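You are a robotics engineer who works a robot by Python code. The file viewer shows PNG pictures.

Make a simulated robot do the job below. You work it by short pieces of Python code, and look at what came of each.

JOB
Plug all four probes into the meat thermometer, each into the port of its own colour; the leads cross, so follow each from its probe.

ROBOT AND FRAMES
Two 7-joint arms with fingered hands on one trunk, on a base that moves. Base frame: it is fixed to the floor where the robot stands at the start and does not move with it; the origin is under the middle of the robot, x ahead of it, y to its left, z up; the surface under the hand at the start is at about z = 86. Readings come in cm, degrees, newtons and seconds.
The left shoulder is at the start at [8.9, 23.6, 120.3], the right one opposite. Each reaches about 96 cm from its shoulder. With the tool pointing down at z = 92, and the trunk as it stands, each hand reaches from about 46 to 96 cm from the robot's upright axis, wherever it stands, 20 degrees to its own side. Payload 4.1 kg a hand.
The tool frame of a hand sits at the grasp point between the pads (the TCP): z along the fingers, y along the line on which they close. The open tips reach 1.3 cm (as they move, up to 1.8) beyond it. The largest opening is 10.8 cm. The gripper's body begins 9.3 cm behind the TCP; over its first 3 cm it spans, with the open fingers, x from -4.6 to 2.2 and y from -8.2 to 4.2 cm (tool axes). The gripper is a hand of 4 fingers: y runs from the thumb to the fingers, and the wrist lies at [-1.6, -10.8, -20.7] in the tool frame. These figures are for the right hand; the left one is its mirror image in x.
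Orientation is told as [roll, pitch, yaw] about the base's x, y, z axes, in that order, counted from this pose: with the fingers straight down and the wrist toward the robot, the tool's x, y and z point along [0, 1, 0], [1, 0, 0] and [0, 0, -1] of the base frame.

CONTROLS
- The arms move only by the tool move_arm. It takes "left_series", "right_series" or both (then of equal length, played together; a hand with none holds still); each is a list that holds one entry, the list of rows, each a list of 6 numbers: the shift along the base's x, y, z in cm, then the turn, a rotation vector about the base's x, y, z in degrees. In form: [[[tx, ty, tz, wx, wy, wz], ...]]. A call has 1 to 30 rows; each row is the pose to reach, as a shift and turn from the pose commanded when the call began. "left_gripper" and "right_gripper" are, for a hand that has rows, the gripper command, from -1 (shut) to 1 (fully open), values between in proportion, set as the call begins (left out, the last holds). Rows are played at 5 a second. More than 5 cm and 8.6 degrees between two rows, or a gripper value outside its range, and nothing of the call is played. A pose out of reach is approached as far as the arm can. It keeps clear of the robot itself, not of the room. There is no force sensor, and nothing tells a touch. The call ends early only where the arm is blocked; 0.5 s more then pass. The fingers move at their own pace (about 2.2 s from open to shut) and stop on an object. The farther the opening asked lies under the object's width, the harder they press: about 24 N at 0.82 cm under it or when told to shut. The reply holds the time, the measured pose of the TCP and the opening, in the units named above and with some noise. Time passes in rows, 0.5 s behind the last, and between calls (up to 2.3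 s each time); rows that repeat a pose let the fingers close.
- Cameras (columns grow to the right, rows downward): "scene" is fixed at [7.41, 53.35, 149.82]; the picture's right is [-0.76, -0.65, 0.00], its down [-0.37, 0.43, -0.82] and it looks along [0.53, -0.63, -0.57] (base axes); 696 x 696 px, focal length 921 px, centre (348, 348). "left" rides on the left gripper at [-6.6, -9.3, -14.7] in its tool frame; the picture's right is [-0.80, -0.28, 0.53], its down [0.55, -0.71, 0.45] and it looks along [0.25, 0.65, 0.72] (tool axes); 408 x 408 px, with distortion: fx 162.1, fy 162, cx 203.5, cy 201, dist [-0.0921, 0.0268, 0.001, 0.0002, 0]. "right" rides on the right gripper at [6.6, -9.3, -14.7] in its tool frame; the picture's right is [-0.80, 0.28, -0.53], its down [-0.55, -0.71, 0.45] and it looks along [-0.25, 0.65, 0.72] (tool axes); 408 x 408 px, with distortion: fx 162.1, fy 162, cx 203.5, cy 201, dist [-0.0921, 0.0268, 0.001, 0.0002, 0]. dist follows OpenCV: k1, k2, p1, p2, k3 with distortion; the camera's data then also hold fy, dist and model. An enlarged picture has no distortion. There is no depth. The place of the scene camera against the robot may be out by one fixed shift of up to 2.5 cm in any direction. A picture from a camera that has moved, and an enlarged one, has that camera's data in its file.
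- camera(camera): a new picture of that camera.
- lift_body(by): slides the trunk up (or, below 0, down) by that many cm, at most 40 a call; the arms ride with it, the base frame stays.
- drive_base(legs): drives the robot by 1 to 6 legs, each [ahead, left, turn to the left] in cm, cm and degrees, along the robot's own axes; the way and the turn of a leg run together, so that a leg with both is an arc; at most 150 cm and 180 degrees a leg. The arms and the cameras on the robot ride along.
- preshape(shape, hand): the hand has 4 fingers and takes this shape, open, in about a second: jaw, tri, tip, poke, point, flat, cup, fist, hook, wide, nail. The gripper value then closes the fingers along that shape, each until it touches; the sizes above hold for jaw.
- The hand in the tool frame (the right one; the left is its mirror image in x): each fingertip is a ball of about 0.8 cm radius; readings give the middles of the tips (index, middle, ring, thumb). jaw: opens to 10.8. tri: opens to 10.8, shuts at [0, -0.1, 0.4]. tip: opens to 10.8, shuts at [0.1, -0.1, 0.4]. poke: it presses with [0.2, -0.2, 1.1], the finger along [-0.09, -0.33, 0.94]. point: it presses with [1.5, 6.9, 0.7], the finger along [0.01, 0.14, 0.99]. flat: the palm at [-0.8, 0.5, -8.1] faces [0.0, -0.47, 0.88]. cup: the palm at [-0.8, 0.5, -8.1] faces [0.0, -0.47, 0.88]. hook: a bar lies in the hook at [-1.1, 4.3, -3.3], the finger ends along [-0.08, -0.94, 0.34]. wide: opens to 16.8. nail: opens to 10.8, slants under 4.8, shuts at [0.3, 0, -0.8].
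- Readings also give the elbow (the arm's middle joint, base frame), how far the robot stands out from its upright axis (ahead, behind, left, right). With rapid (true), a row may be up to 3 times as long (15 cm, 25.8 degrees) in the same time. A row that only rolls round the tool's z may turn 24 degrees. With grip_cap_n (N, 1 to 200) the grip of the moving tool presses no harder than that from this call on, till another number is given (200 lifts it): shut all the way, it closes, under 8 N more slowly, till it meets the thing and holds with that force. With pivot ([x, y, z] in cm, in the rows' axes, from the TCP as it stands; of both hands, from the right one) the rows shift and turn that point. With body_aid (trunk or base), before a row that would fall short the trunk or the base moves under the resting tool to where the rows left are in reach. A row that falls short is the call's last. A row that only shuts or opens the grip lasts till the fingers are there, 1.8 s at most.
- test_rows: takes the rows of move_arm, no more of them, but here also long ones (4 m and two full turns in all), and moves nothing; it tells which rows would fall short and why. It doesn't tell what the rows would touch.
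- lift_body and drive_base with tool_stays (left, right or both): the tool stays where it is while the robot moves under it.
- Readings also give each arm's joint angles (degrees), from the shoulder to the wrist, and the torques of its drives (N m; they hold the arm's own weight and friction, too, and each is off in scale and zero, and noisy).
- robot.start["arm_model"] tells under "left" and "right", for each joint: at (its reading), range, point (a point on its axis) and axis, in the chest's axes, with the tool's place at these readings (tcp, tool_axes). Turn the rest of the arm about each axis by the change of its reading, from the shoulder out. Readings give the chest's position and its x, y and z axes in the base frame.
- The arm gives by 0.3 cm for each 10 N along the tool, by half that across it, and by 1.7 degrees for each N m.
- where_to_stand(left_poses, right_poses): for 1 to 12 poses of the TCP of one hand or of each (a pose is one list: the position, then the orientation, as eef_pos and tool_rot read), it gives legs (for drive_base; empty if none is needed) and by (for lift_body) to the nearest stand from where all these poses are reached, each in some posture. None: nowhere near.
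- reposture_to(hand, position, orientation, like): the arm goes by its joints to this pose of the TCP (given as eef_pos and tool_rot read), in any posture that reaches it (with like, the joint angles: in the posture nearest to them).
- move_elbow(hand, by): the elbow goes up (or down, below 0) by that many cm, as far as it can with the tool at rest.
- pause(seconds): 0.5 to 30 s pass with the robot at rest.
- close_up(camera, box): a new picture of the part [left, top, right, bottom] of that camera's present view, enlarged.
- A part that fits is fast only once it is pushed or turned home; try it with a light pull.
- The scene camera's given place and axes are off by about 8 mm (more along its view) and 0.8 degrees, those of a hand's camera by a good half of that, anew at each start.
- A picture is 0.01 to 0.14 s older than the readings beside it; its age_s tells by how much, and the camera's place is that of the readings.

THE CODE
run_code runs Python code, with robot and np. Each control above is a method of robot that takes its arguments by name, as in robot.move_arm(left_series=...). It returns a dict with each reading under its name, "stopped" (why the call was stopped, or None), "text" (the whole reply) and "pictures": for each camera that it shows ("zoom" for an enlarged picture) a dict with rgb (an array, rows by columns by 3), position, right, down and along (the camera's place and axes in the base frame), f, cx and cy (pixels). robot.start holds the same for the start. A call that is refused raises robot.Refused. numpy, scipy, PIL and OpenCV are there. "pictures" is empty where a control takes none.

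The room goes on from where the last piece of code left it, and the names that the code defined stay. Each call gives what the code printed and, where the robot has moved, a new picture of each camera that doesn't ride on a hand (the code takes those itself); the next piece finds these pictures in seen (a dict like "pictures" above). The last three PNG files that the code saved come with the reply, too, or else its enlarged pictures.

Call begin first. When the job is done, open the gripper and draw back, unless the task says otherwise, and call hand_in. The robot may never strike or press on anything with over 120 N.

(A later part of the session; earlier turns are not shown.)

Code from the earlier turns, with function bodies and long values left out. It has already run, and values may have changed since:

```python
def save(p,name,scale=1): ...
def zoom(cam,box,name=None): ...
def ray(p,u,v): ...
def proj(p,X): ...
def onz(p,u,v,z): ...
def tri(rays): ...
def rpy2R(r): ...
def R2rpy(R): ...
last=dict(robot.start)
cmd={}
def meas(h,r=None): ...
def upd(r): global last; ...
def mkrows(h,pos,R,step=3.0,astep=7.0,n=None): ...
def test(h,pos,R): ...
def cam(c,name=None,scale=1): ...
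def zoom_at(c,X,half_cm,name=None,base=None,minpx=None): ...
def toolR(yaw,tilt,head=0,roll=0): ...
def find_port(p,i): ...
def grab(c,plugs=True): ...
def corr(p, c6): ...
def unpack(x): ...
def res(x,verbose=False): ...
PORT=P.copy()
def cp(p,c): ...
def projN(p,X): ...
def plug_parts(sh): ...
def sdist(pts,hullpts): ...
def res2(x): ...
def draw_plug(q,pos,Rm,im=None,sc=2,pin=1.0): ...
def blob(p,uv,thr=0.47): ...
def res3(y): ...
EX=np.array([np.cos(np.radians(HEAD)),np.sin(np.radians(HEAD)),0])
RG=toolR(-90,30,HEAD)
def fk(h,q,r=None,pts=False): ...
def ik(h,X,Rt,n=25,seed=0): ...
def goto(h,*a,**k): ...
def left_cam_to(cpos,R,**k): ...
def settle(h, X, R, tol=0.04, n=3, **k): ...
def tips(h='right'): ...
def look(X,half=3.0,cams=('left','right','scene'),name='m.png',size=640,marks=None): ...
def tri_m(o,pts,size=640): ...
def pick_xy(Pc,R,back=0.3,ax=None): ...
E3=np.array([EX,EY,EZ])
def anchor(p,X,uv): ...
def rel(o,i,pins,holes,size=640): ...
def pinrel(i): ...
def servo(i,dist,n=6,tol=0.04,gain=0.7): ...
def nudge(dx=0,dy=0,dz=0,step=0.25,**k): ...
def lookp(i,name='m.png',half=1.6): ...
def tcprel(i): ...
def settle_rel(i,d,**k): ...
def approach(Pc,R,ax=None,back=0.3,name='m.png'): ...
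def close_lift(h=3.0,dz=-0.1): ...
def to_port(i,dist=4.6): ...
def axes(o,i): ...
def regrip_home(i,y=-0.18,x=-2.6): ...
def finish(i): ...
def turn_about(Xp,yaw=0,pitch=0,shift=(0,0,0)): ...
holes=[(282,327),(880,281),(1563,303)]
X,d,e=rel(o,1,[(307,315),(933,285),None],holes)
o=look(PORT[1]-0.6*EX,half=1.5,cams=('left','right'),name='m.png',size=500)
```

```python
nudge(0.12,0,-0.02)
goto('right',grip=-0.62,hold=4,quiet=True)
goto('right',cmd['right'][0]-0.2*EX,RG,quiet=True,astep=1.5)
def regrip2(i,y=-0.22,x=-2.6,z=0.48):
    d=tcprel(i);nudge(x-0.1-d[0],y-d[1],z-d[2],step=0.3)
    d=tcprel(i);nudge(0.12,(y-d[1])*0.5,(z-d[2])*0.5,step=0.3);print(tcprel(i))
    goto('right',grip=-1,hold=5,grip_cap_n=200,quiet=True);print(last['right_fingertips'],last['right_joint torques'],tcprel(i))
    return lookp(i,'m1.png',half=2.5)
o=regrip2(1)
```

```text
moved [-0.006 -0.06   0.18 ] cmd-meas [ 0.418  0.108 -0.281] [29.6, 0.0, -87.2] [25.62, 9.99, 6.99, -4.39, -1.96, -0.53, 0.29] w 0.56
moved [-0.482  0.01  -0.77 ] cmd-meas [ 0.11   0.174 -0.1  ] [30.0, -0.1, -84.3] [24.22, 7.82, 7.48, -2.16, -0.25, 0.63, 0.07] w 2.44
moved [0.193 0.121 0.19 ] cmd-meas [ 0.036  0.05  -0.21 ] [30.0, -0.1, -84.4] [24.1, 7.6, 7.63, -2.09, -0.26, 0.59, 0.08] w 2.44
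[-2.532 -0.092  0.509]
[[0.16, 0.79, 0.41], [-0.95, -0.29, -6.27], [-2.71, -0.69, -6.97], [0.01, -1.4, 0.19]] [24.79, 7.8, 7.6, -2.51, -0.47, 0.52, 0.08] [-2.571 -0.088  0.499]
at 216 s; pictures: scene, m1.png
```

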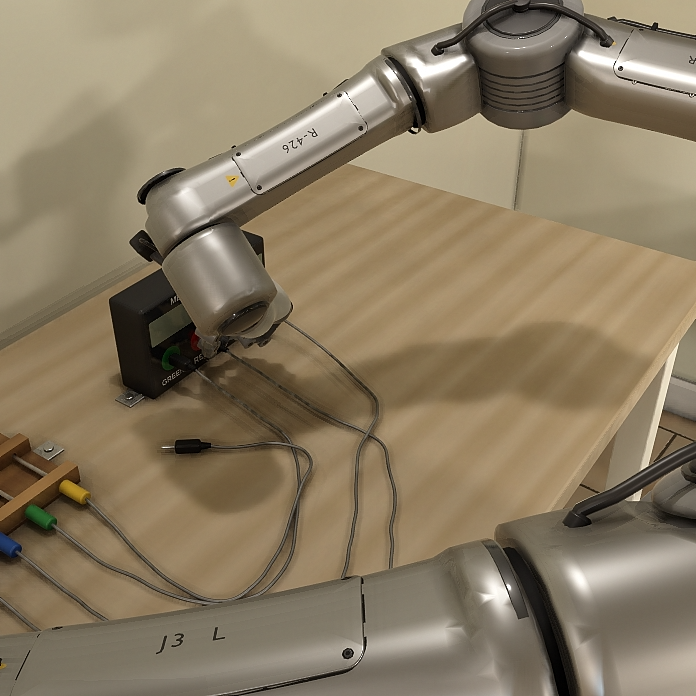

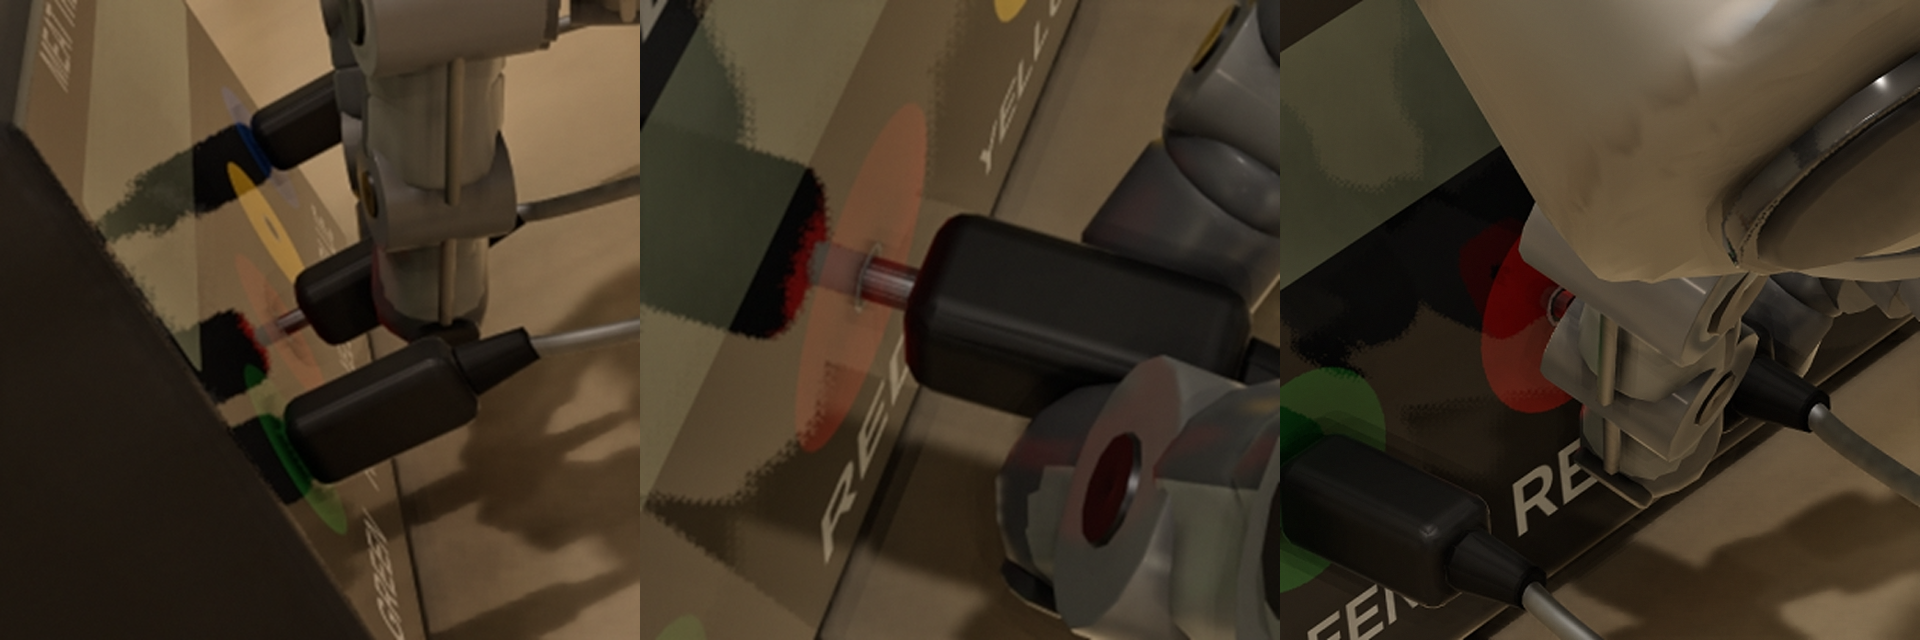

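```python
for k in range(4): nudge(0.29,0,-0.01,step=0.15)
print(tcprel(1))
o=look(PORT[1]-0.6*EX,half=1.5,cams=('left','right'),name='m.png',size=500)
```

```text
moved [ 0.04  -0.004  0.01 ] cmd-meas [ 0.326  0.05  -0.22 ] [29.8, -0.2, -84.4] [25.89, 9.35, 7.63, -3.38, -1.36, 0.06, 0.23] w 0.73
moved [ 0.258 -0.127 -0.03 ] cmd-meas [ 0.358  0.177 -0.2  ] [29.8, -0.1, -84.3] [26.07, 9.72, 7.44, -4.74, -2.04, -0.33, 0.29] w 0.73
moved [ 0.186  0.051 -0.11 ] cmd-meas [ 0.462  0.126 -0.1  ] [29.8, -0.1, -84.3] [27.44, 9.68, 7.8, -4.95, -2.16, -0.47, 0.36] w 0.73
moved [0.038 0.076 0.09 ] cmd-meas [ 0.714  0.05  -0.2  ] [29.7, -0.1, -84.3] [29.0, 10.49, 8.11, -6.19, -3.27, -1.45, 0.55] w 0.73
[-2.049 -0.091  0.459]
at 220 s; pictures: scene, m.png
```

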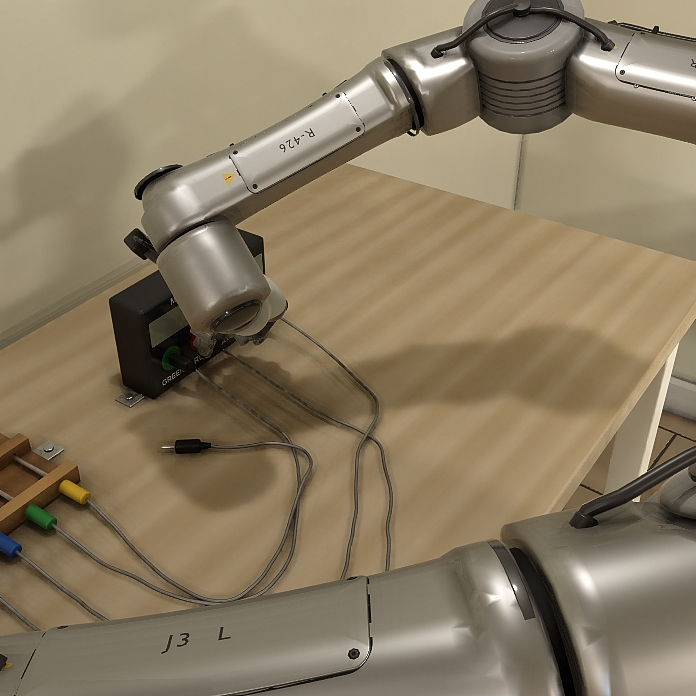

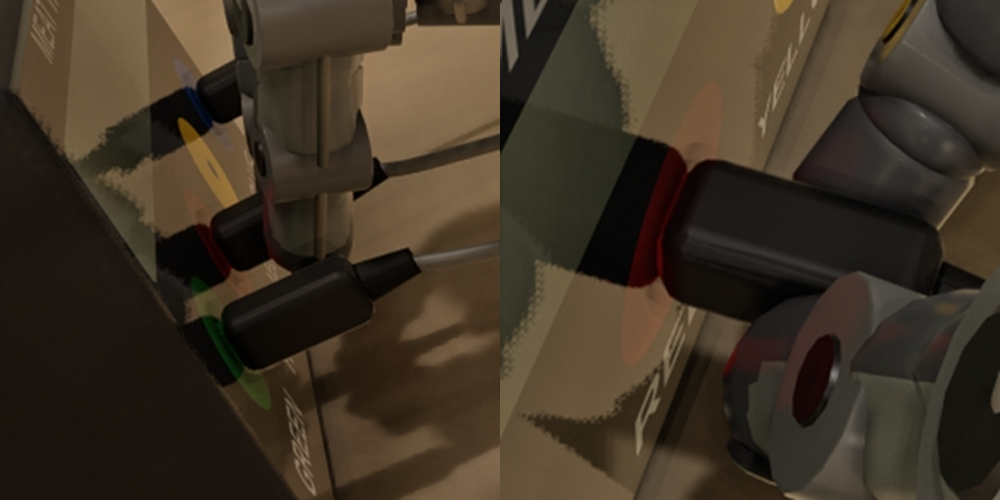

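```python
finish(1)
goto('right',[64,0,97],step=2.0)
zoom('scene',[215,400,375,560],'z.png')
o=look([65,10.3,86.4],half=4,name='m.png')
```

```text
moved [0.021 0.008 0.   ] cmd-meas [ 0.813  0.042 -0.2  ] [29.7, -0.1, -84.3] [29.53, 11.88, 8.07, -7.17, -3.91, -1.54, 0.63] w 0.77
moved [-0.032 -0.017  0.04 ] cmd-meas [ 0.145  0.058 -0.24 ] [29.9, 0.0, -84.3] [25.75, 9.24, 7.21, -3.39, -1.16, 0.32, 0.2] w 0.73
moved [-0.043 -0.026 -0.15 ] cmd-meas [-0.092  0.084 -0.09 ] [30.2, 0.1, -84.3] [22.92, 7.32, 7.0, -0.98, 0.5, 1.08, -0.07] w 0.73
moved [ 0.049 -0.015  0.01 ] cmd-meas [ 0.209  0.099 -0.1  ] [29.9, -0.1, -84.2] [24.71, 9.04, 7.16, -2.98, -0.86, 0.47, 0.14] w 0.72
right cmd [64.  0. 97.] [ 30.   -0.  -84.1] meas [63.83, -0.3, 97.26] [30.1, -0.1, -84.3] w 2.32 t 228.0
at 228 s; pictures: scene, pull.png, z.png, m.png
```

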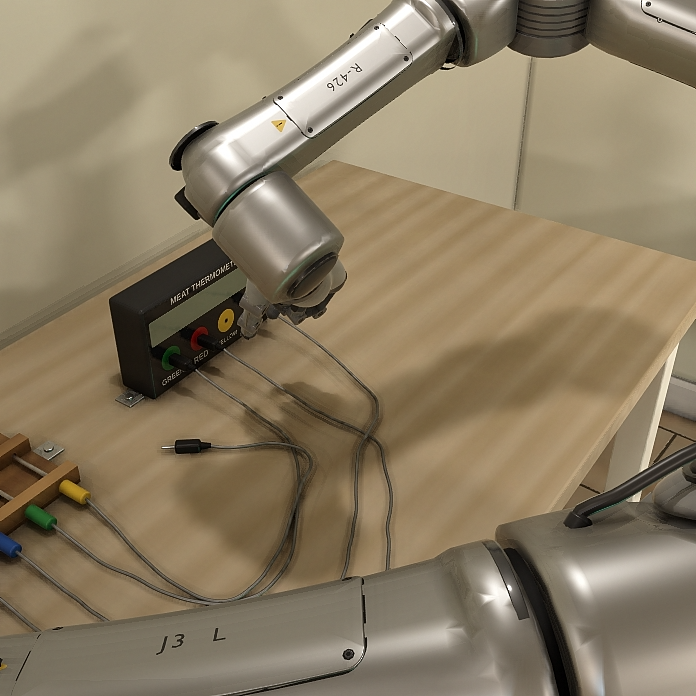

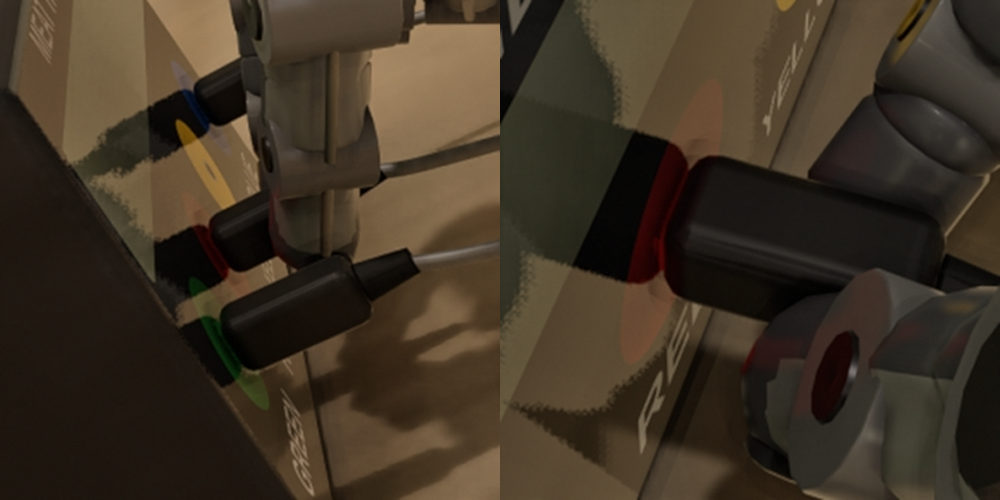

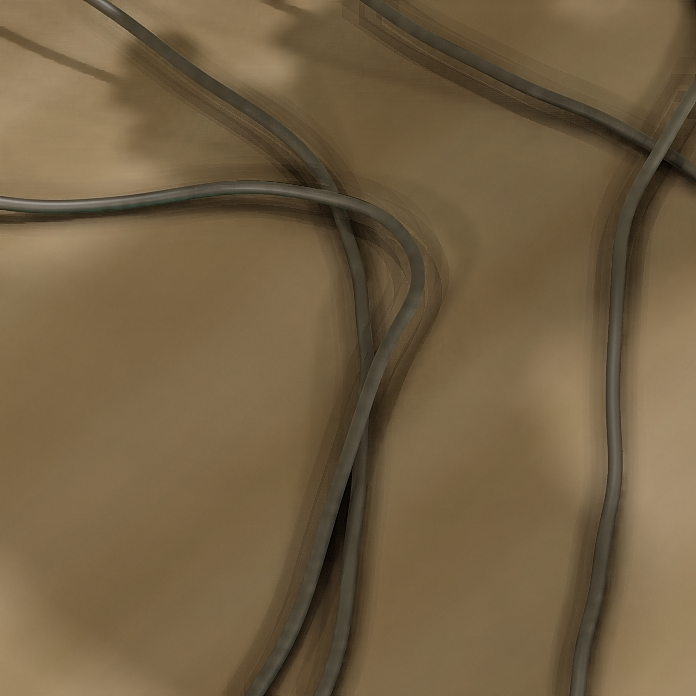

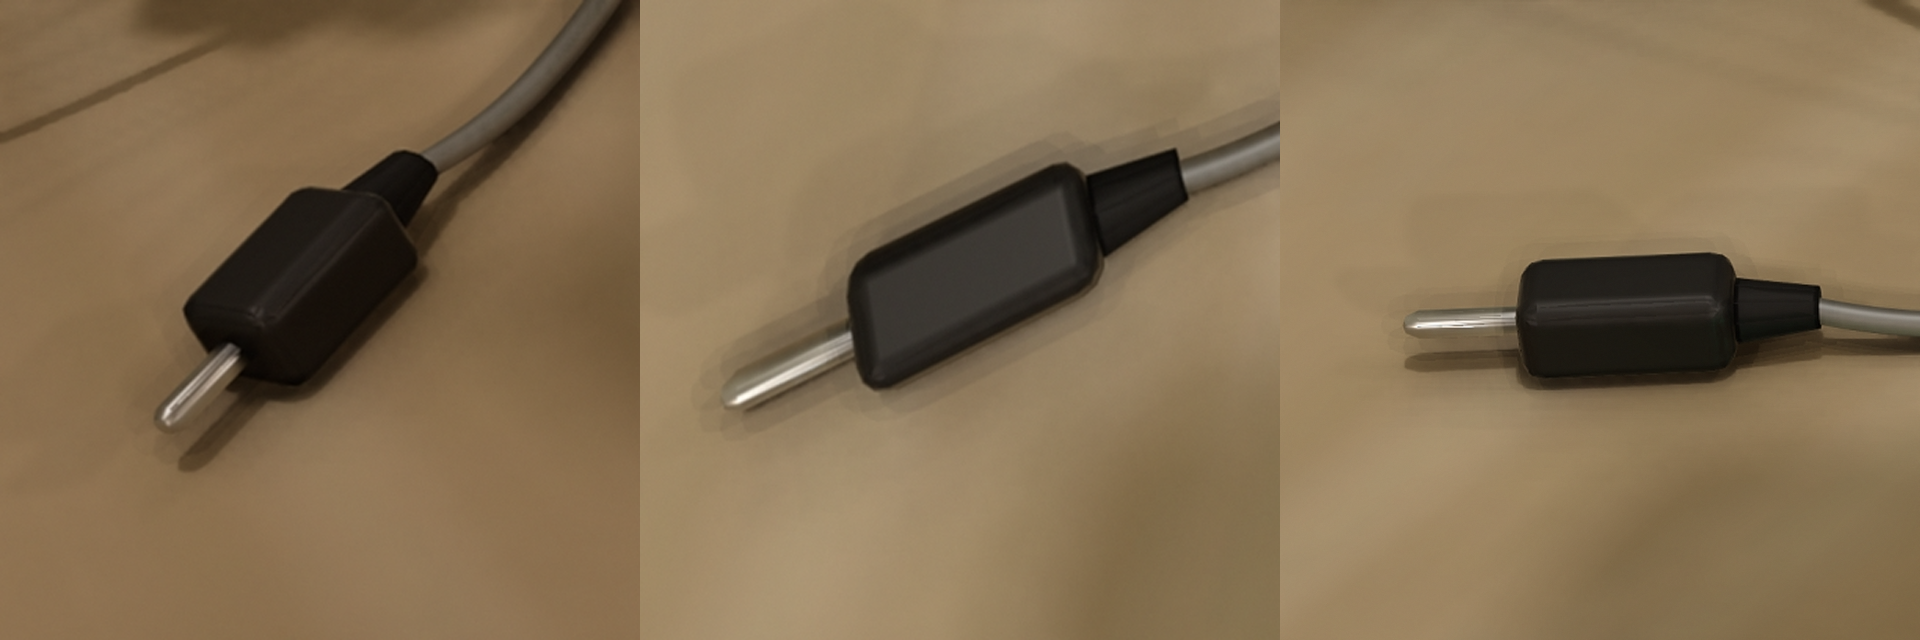

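```python
A,e=tri_m(o,[(160,424),(723,402),(1403,324)]);print(A,e)
B,e=tri_m(o,[(424,160),(1181,176),(1820,308)]);print(B,e)
ax=A-B;print(np.linalg.norm(ax));ax[2]=0;ax/=np.linalg.norm(ax);hd=np.degrees(np.arctan2(ax[1],ax[0]));print(hd)
PY=A-2.6*ax;PY[2]=86.45;print(PY)
RY=toolR(-90,30,hd)
print(test('right',pick_xy(PY,RY,0.3,ax)+[0,0,87.3],RY))
```

```text
[66.853 11.817 86.499] [0.144 0.077 0.175]
[63.278  8.341 86.486] [0.134 0.146 0.155]
4.985900450400281
44.19876239457929
[64.989 10.004 86.45 ]
every row is in reach
right fingertips at the last pose, as now bent (base frame): [[66.0, 8.1, 87.1], [61.7, 7.3, 91.4], [60.2, 6.1, 91.3], [63.1, 10.8, 87.2]]
at 228 s; pictures: scene
```

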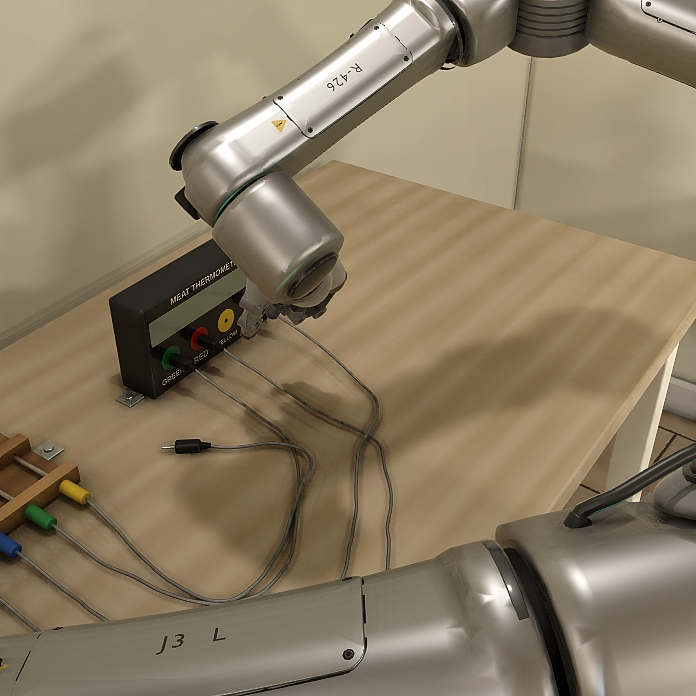

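```python
o=approach(PY,RY,ax)
```

```text
right want [64.584  9.472 88.2  ] meas [64.65  9.49 88.12] [29.7, -0.2, -45.7] cmd [64.628  9.553 88.04 ] w 2.32 t 232.1
[22.54, 7.26, 8.6, -1.61, -0.31, 0.44, 0.04]
right cmd [64.563  9.535 87.1  ] [ 30.      0.    -45.801] meas [64.52, 9.45, 87.39] [29.8, -0.2, -45.8] w 2.32 t 233.1
[19.39, 7.41, 7.18, -0.43, 0.16, 0.4, -0.13] [98.1, 16.4, -101.4, 86.7, -127.5, 76.2, -20.6]
at 233 s; pictures: scene, m.png
```

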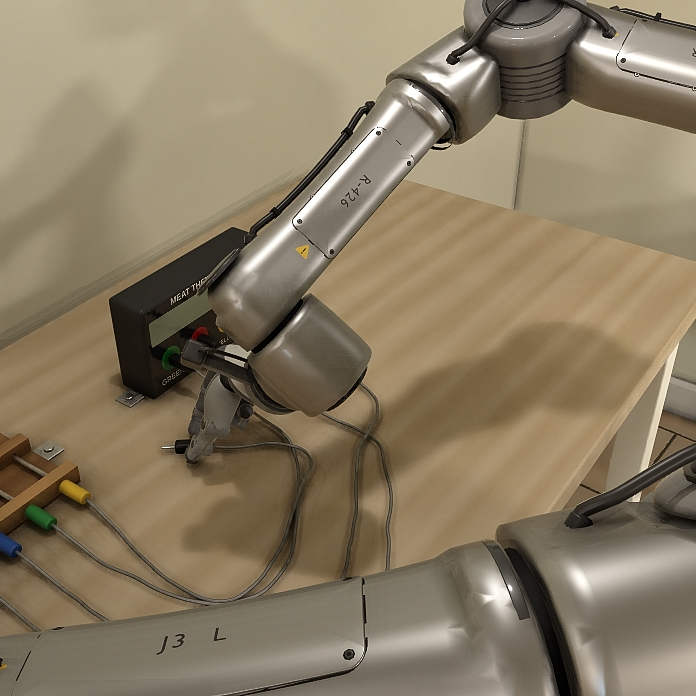

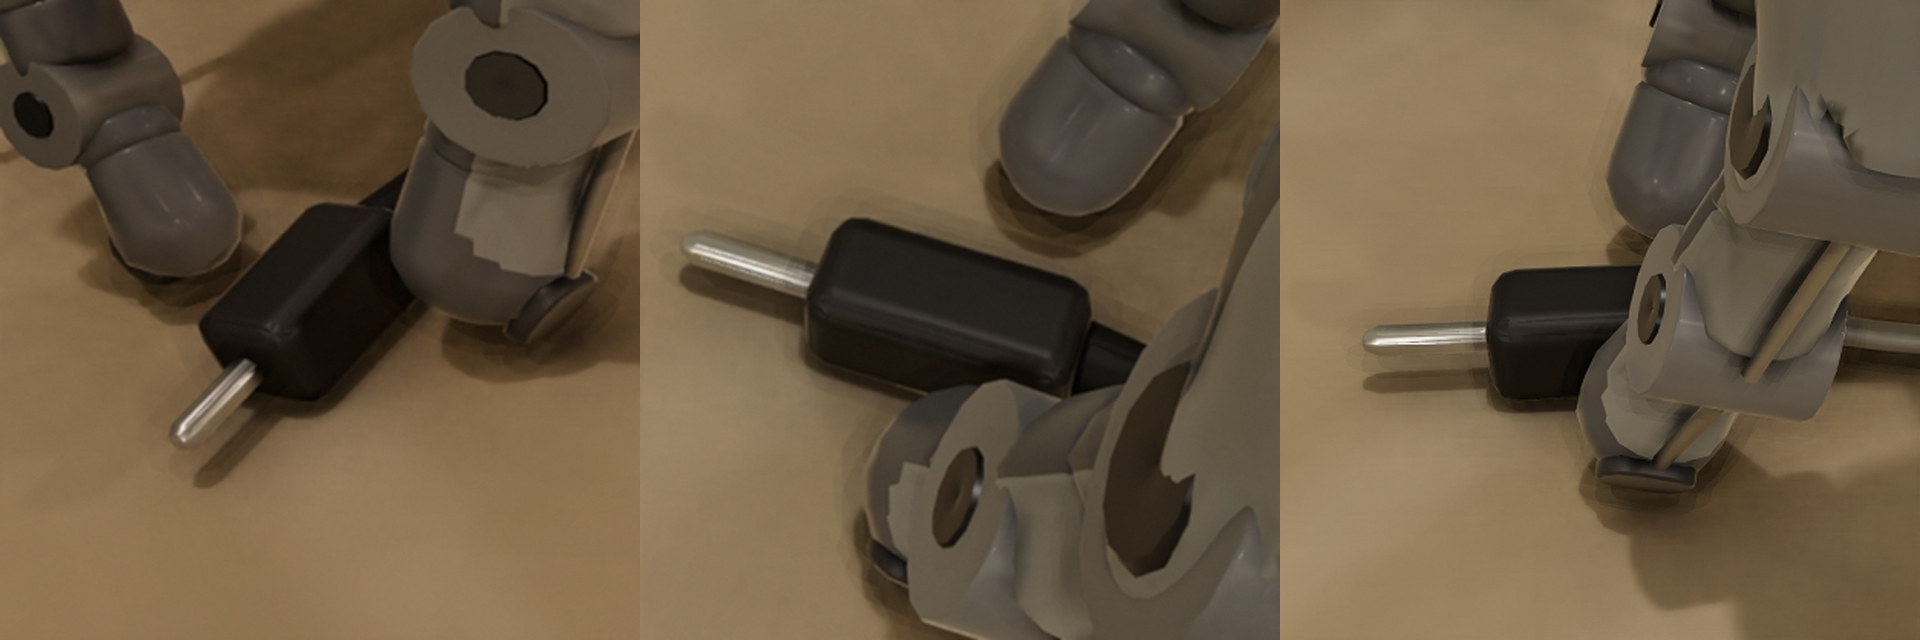

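```python
goto('right',cmd['right'][0]+0.12*ax,quiet=True)
close_lift(5.3,dz=-0.03)
p,Rm=meas('right');o=look(p+1.0*ax-[0,0,0.8],cams=('left','right'),name='m1.png',size=500)
T=PORT[2]+E3.T@np.array([-7.5,-0.2,2.8])
goto('right',T,RG,step=1.0,astep=3)
to_port(2,dist=4.9)
o=lookp(2,'m2.png',half=2.2)
```

```text
right cmd [64.649  9.618 87.07 ] [ 30.      0.    -45.801] meas [64.55, 9.54, 87.38] [29.7, -0.1, -45.8] w 0.84 t 236.5
[19.86, 7.16, 6.81, -1.39, -0.23, 0.68, -0.03] [[0.09, 0.9, 0.49], [-0.82, -0.29, -6.33], [-2.88, -0.51, -7.09], [-0.03, -1.33, 0.32]]
right cmd [64.649  9.618 92.37 ] [ 30.      0.    -45.801] meas [64.64, 9.68, 92.34] [29.7, -0.2, -45.7] w 0.6 t 238.8
right cmd [67.569 -6.062 92.459] [ 30.   -0.  -84.1] meas [67.46, -6.25, 92.59] [29.7, -0.1, -84.1] w 0.65 t 242.7
[-7.226 -0.579  0.881]
[-5.895 -0.344  0.971]
moved [0.907 0.017 0.08 ] cmd-meas [ 0.189  0.201 -0.121] [29.7, -0.1, -84.1] [23.91, 7.55, 7.94, -2.09, -0.31, 0.62, 0.09] w 0.45
[-4.989 -0.327  1.051] [96.7, 24.4, -100.7, 77.1, -114.4, 91.3, -10.4]
at 246 s; pictures: scene, m1.png, m2.png
```

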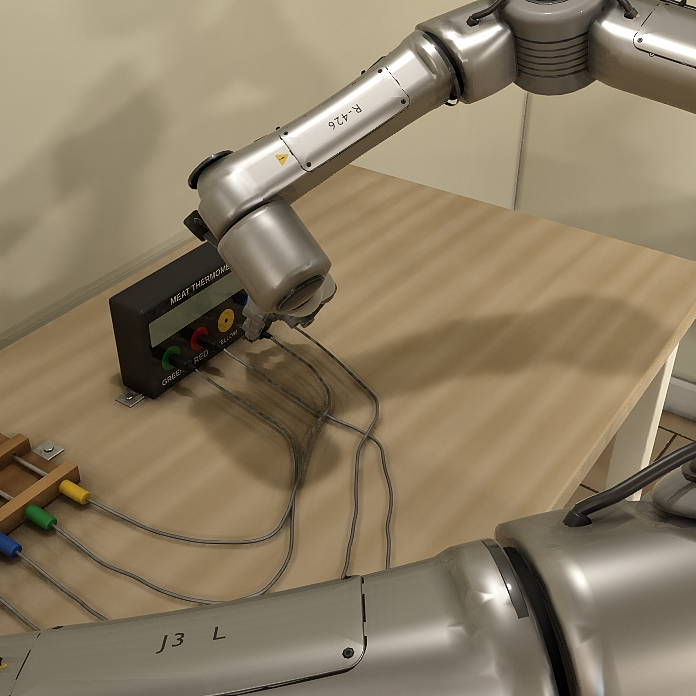

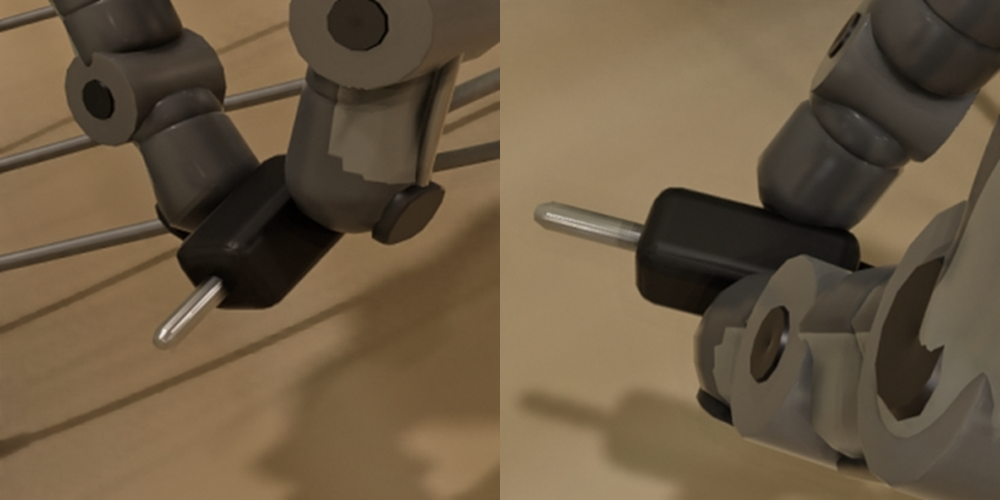

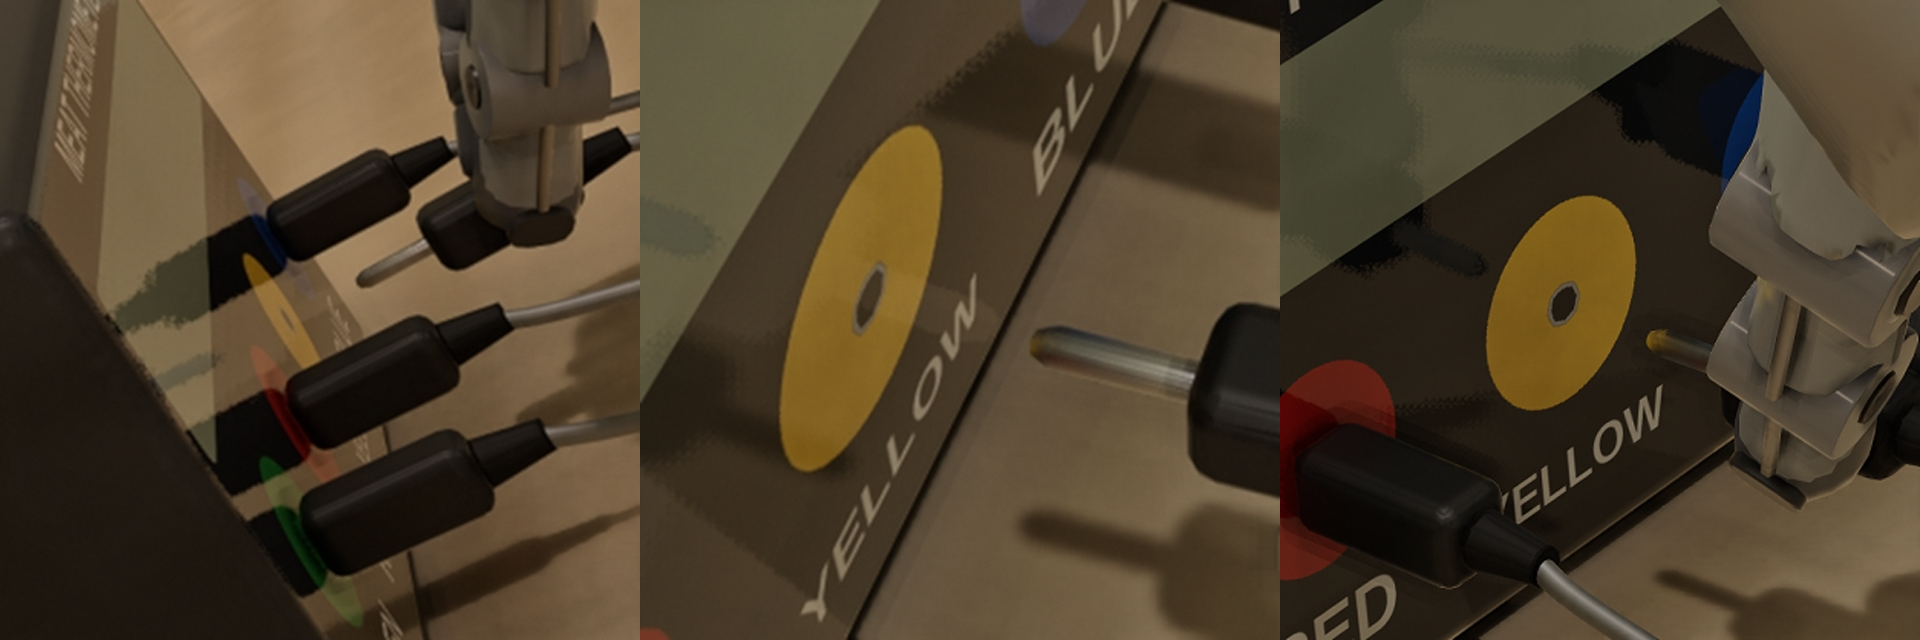

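```python
holes=[(287,320),(869,298),(1563,304)]
X,d,e=rel(o,2,[(366,277),(1049,346),(1659,343)],holes);print(d,e);axes(o,2)
nudge(-d[0]-0.6,-d[1],-d[2],step=0.18)
o=lookp(2,'m2.png')
```

```text
[-1.534 -0.041  0.011] [0.018 0.023 0.022]
left [[51.0, -26.0], [3.0, 21.0], [-30.0, -44.0]]
right [[117.0, 36.0], [-56.0, 105.0], [-13.0, -71.0]]
scene [[61.0, 26.0], [-53.0, 36.0], [-6.0, -67.0]]
moved [ 1.029  0.135 -0.03 ] cmd-meas [ 0.093  0.108 -0.102] [29.7, -0.1, -84.1] [23.9, 7.37, 8.01, -1.92, -0.25, 0.59, 0.08] w 0.45
at 248 s; pictures: scene, m2.png
```

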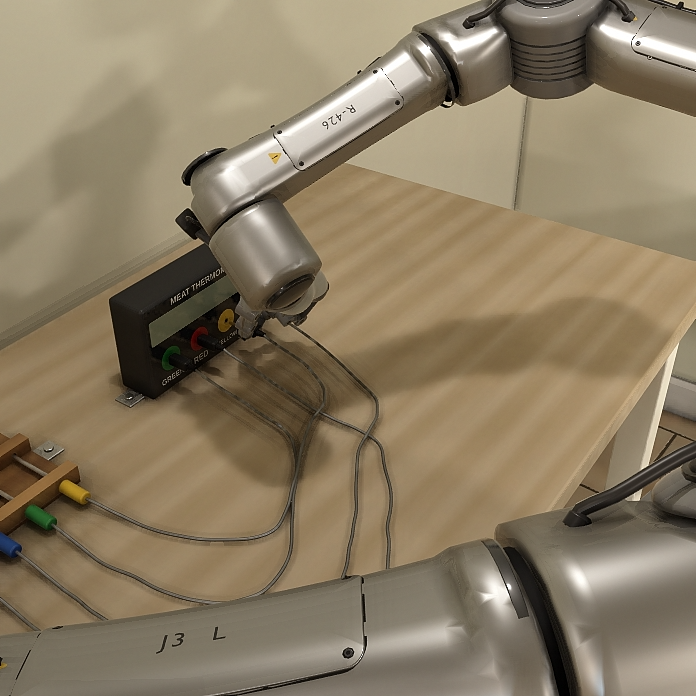

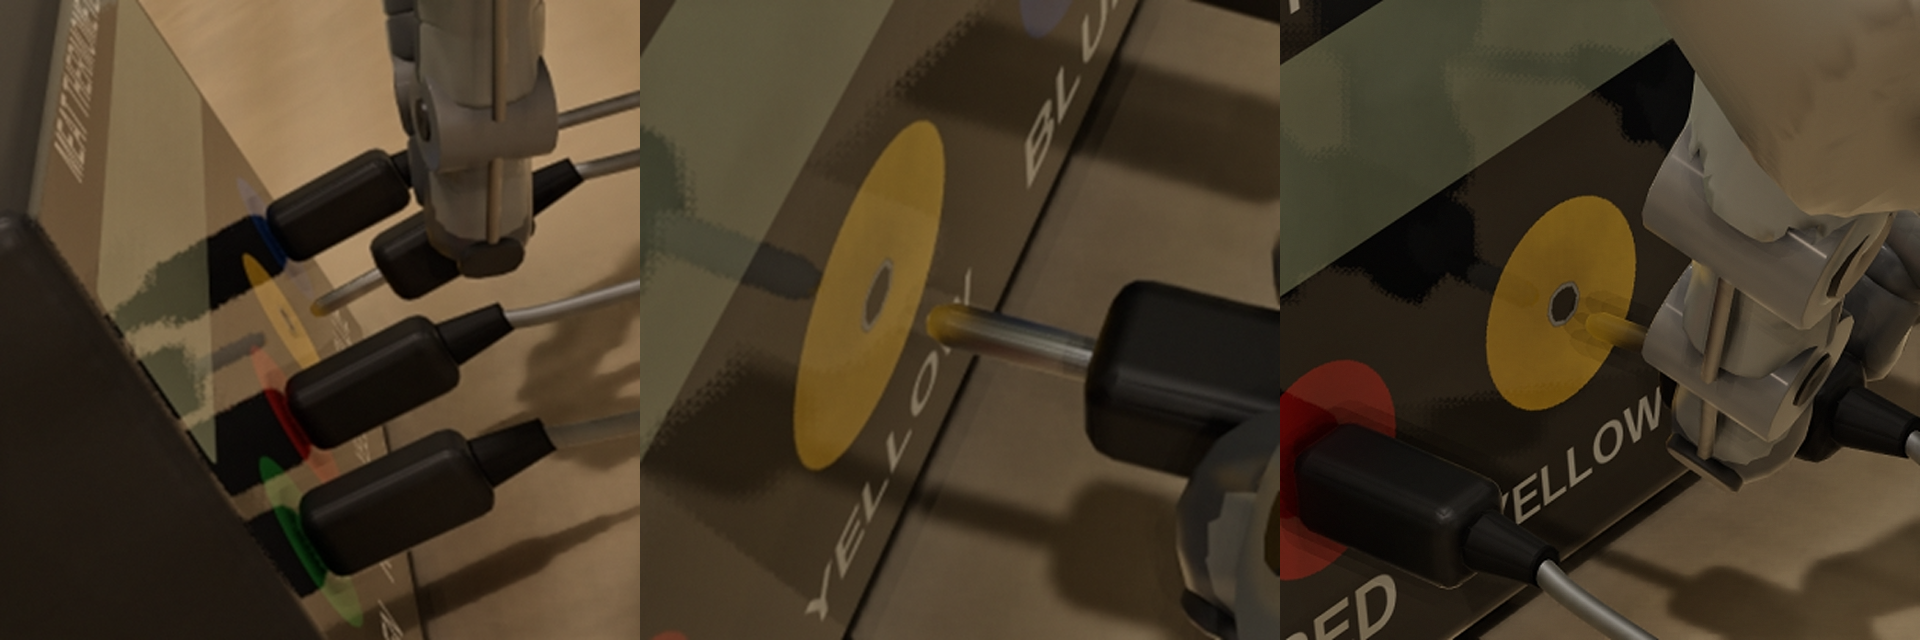

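```python
holes=[(287,320),(877,295),(1563,304)]
X,d,e=rel(o,2,[(320,305),(946,324),(1598,325)],holes);print(d,e)
if np.abs(d[1:]).max()<0.1:
    nudge(-d[0]+0.2,-d[1]*0.8,-d[2]*0.8,step=0.14)
o=lookp(2,'m2.png');print(tcprel(2))
```

```text
[-0.624  0.061 -0.021] [0.014 0.018 0.017]
moved [ 0.821 -0.035  0.03 ] cmd-meas [ 0.096  0.094 -0.115] [29.7, -0.1, -84.1] [24.77, 8.0, 7.84, -2.52, -0.76, 0.31, 0.17] w 0.48
[-3.138 -0.227  1.051]
at 249 s; pictures: scene, m2.png
```

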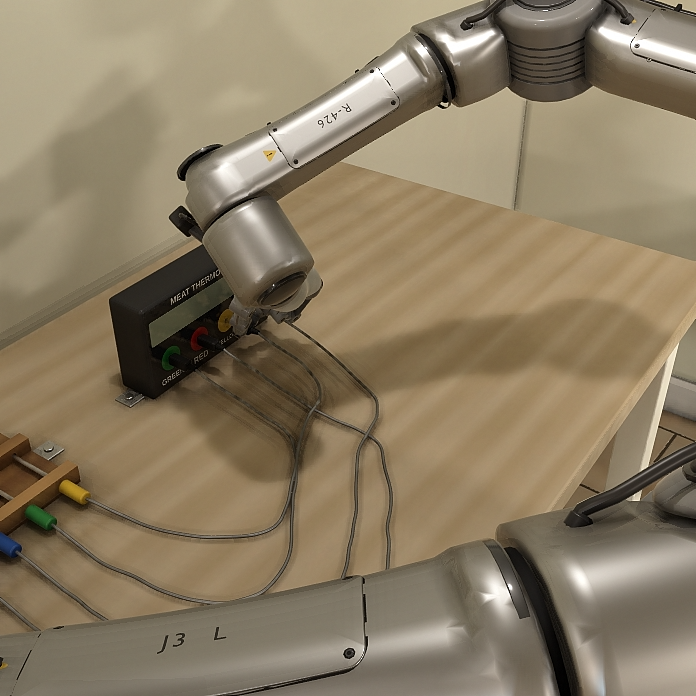

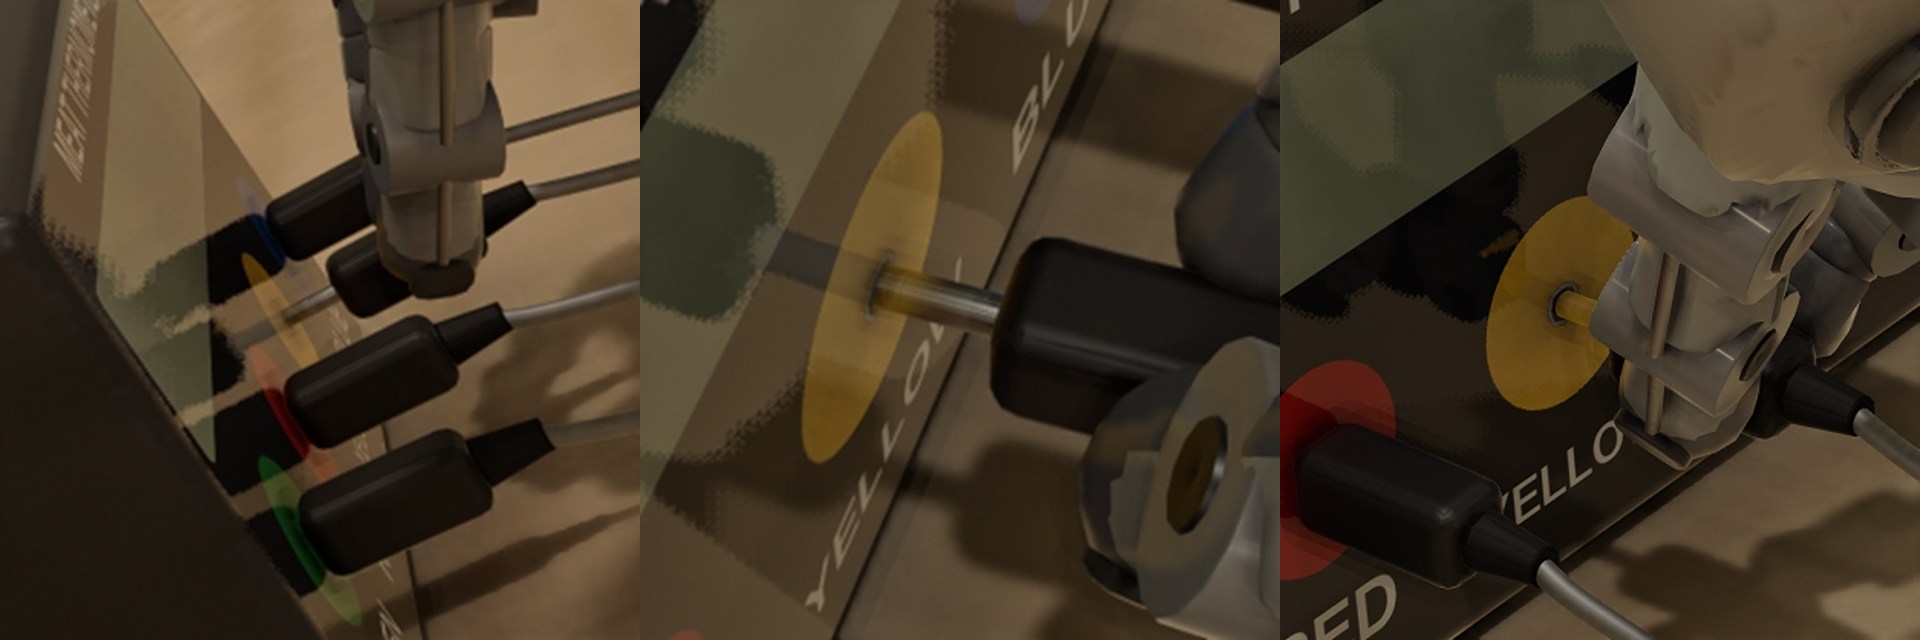

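```python
for k in range(3): nudge(0.31,0,-0.04,step=0.15)
print(tcprel(2))
o=look(PORT[2]-0.6*EX,half=1.5,cams=('left','right'),name='m.png',size=500)
```

```text
moved [ 0.33  -0.014  0.07 ] cmd-meas [ 0.076  0.108 -0.225] [29.7, -0.1, -84.1] [25.46, 7.8, 7.89, -2.78, -0.76, 0.51, 0.2] w 0.65
moved [ 0.096 -0.04  -0.16 ] cmd-meas [ 0.29   0.148 -0.105] [29.6, -0.1, -84.1] [25.37, 8.52, 7.94, -3.66, -1.46, -0.13, 0.24] w 0.62
moved [0.234 0.127 0.2  ] cmd-meas [ 0.365  0.021 -0.345] [29.8, 0.0, -84.1] [26.05, 9.21, 7.86, -4.69, -2.23, -0.62, 0.34] w 0.63
[-2.477 -0.154  1.161]
at 253 s; pictures: scene, m.png
```

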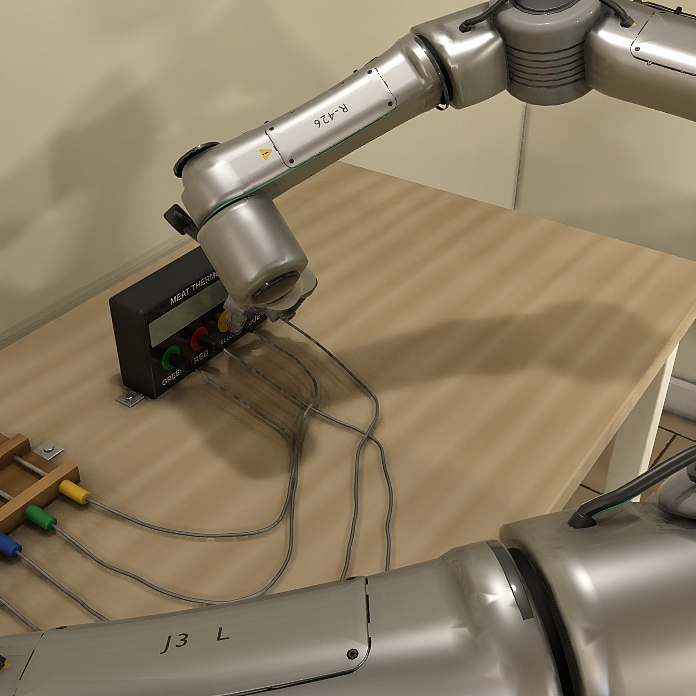

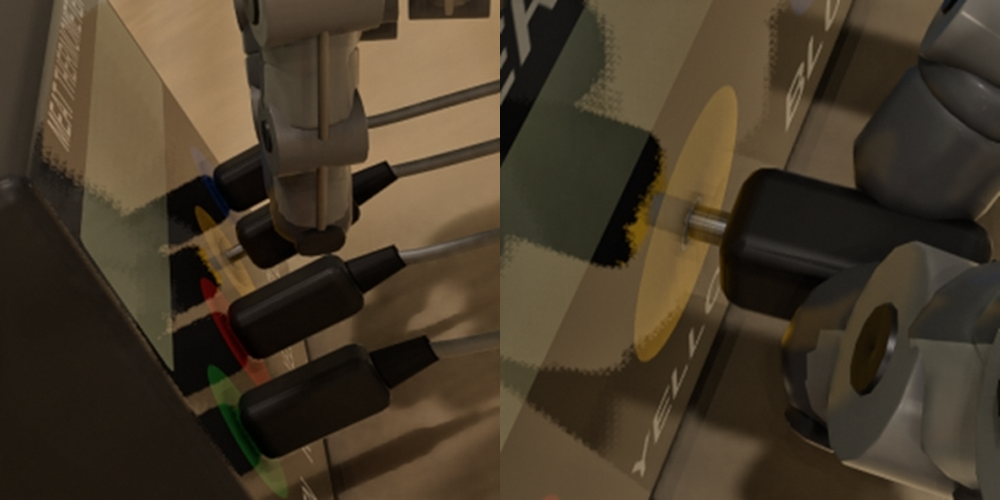

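```python
nudge(-0.15,0,0)
goto('right',grip=-0.62,hold=4,quiet=True)
o=regrip2(2,y=-0.25,x=-2.55)
```

```text
moved [-0.028  0.023 -0.03 ] cmd-meas [ 0.243 -0.002 -0.315] [29.9, 0.0, -84.1] [25.77, 8.12, 8.08, -3.96, -1.62, -0.36, 0.24] w 0.63
moved [-0.472  0.009 -0.26 ] cmd-meas [ 0.043  0.026 -0.165] [30.0, 0.1, -84.2] [24.49, 8.19, 7.8, -1.62, -0.22, 0.69, 0.13] w 1.85
moved [ 0.    -0.191 -0.02 ] cmd-meas [ 0.163  0.193 -0.206] [30.0, 0.1, -84.2] [24.11, 7.92, 7.83, -1.96, -0.28, 0.59, 0.05] w 1.85
[-2.713 -0.391  0.581]
[[0.18, 0.65, 0.42], [-0.83, -0.2, -6.27], [-2.7, -0.36, -7.18], [0.02, -1.41, 0.33]] [25.23, 8.62, 7.83, -2.67, -0.82, 0.51, 0.15] [-2.72  -0.361  0.571]
at 259 s; pictures: scene, m1.png
```

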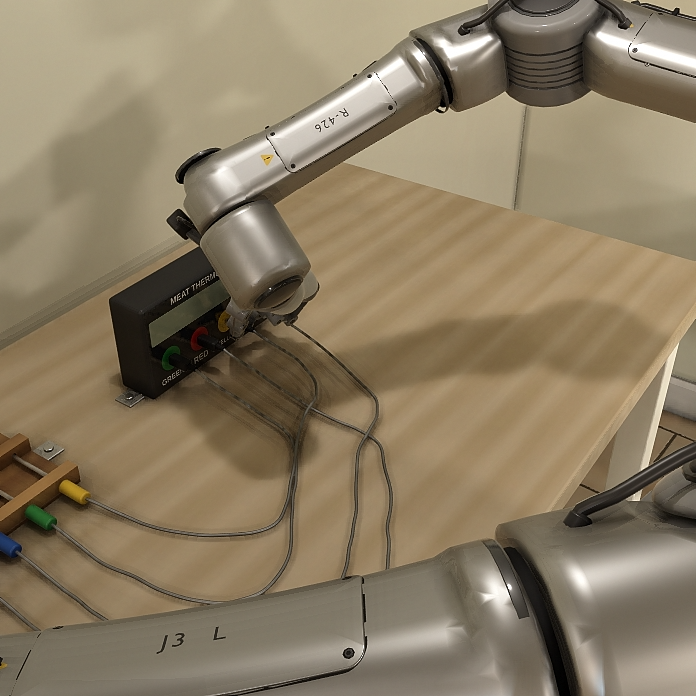

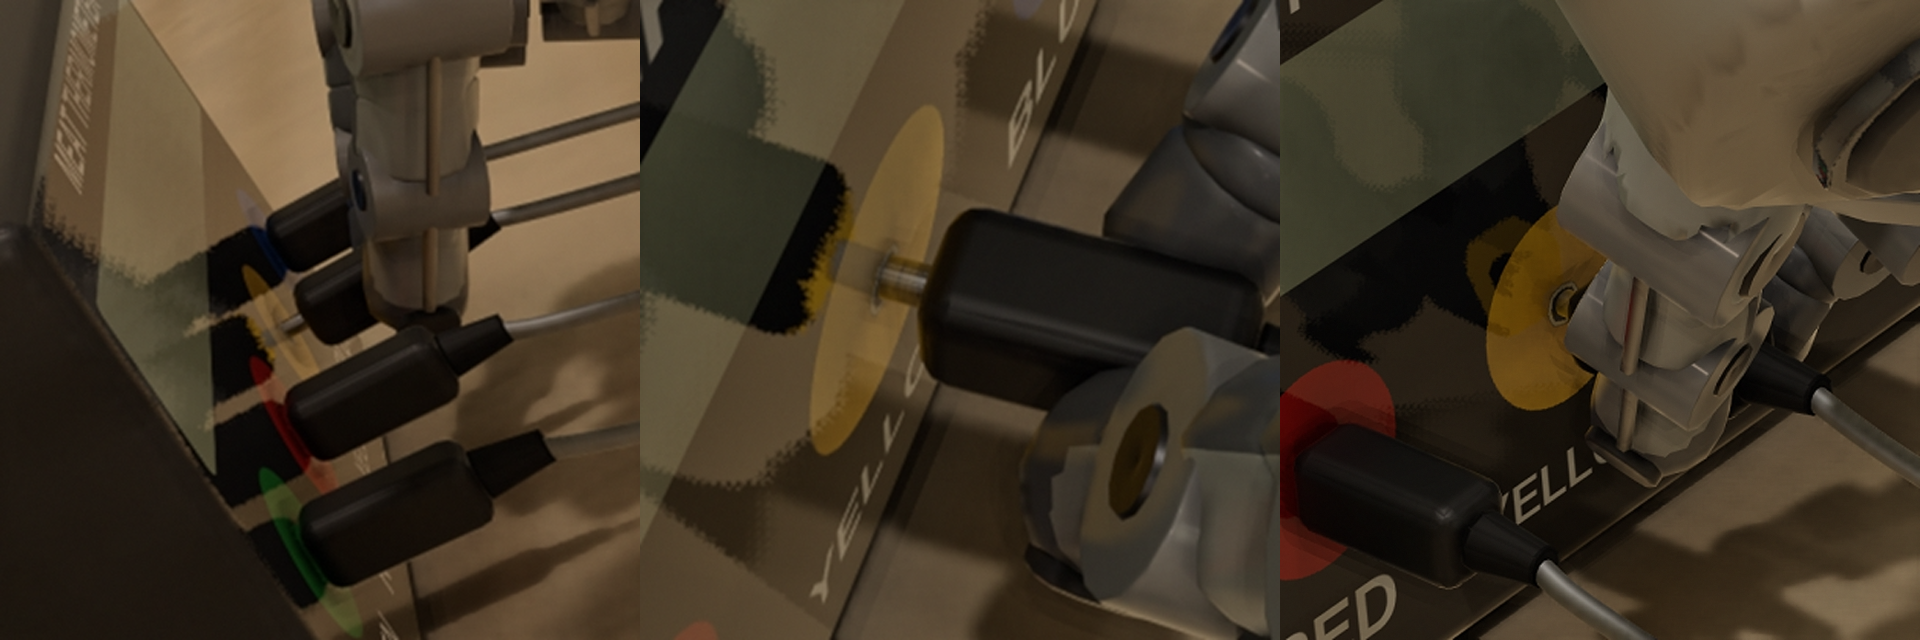

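```python
for k in range(4): nudge(0.27,0,-0.01,step=0.15)
print(tcprel(2))
o=look(PORT[2]-0.6*EX,half=1.5,cams=('left','right'),name='m.png',size=500)
```

```text
moved [ 0.268  0.163 -0.04 ] cmd-meas [ 0.171 -0.002 -0.166] [29.9, 0.0, -84.2] [25.41, 9.8, 7.51, -4.06, -1.7, 0.05, 0.26] w 0.37
moved [ 0.17  -0.108  0.07 ] cmd-meas [ 0.272  0.106 -0.246] [29.8, 0.0, -84.2] [26.96, 10.38, 7.73, -4.38, -2.18, -0.25, 0.39] w 0.31
moved [ 0.184  0.031 -0.09 ] cmd-meas [ 0.357  0.075 -0.166] [29.9, 0.0, -84.2] [26.8, 10.17, 7.82, -5.55, -2.62, -0.51, 0.4] w 0.31
moved [ 0.041  0.006 -0.01 ] cmd-meas [ 0.587  0.069 -0.166] [29.7, 0.1, -84.1] [28.31, 11.68, 7.84, -6.43, -3.52, -0.96, 0.56] w 0.32
[-2.057 -0.268  0.501]
at 263 s; pictures: scene, m.png
```

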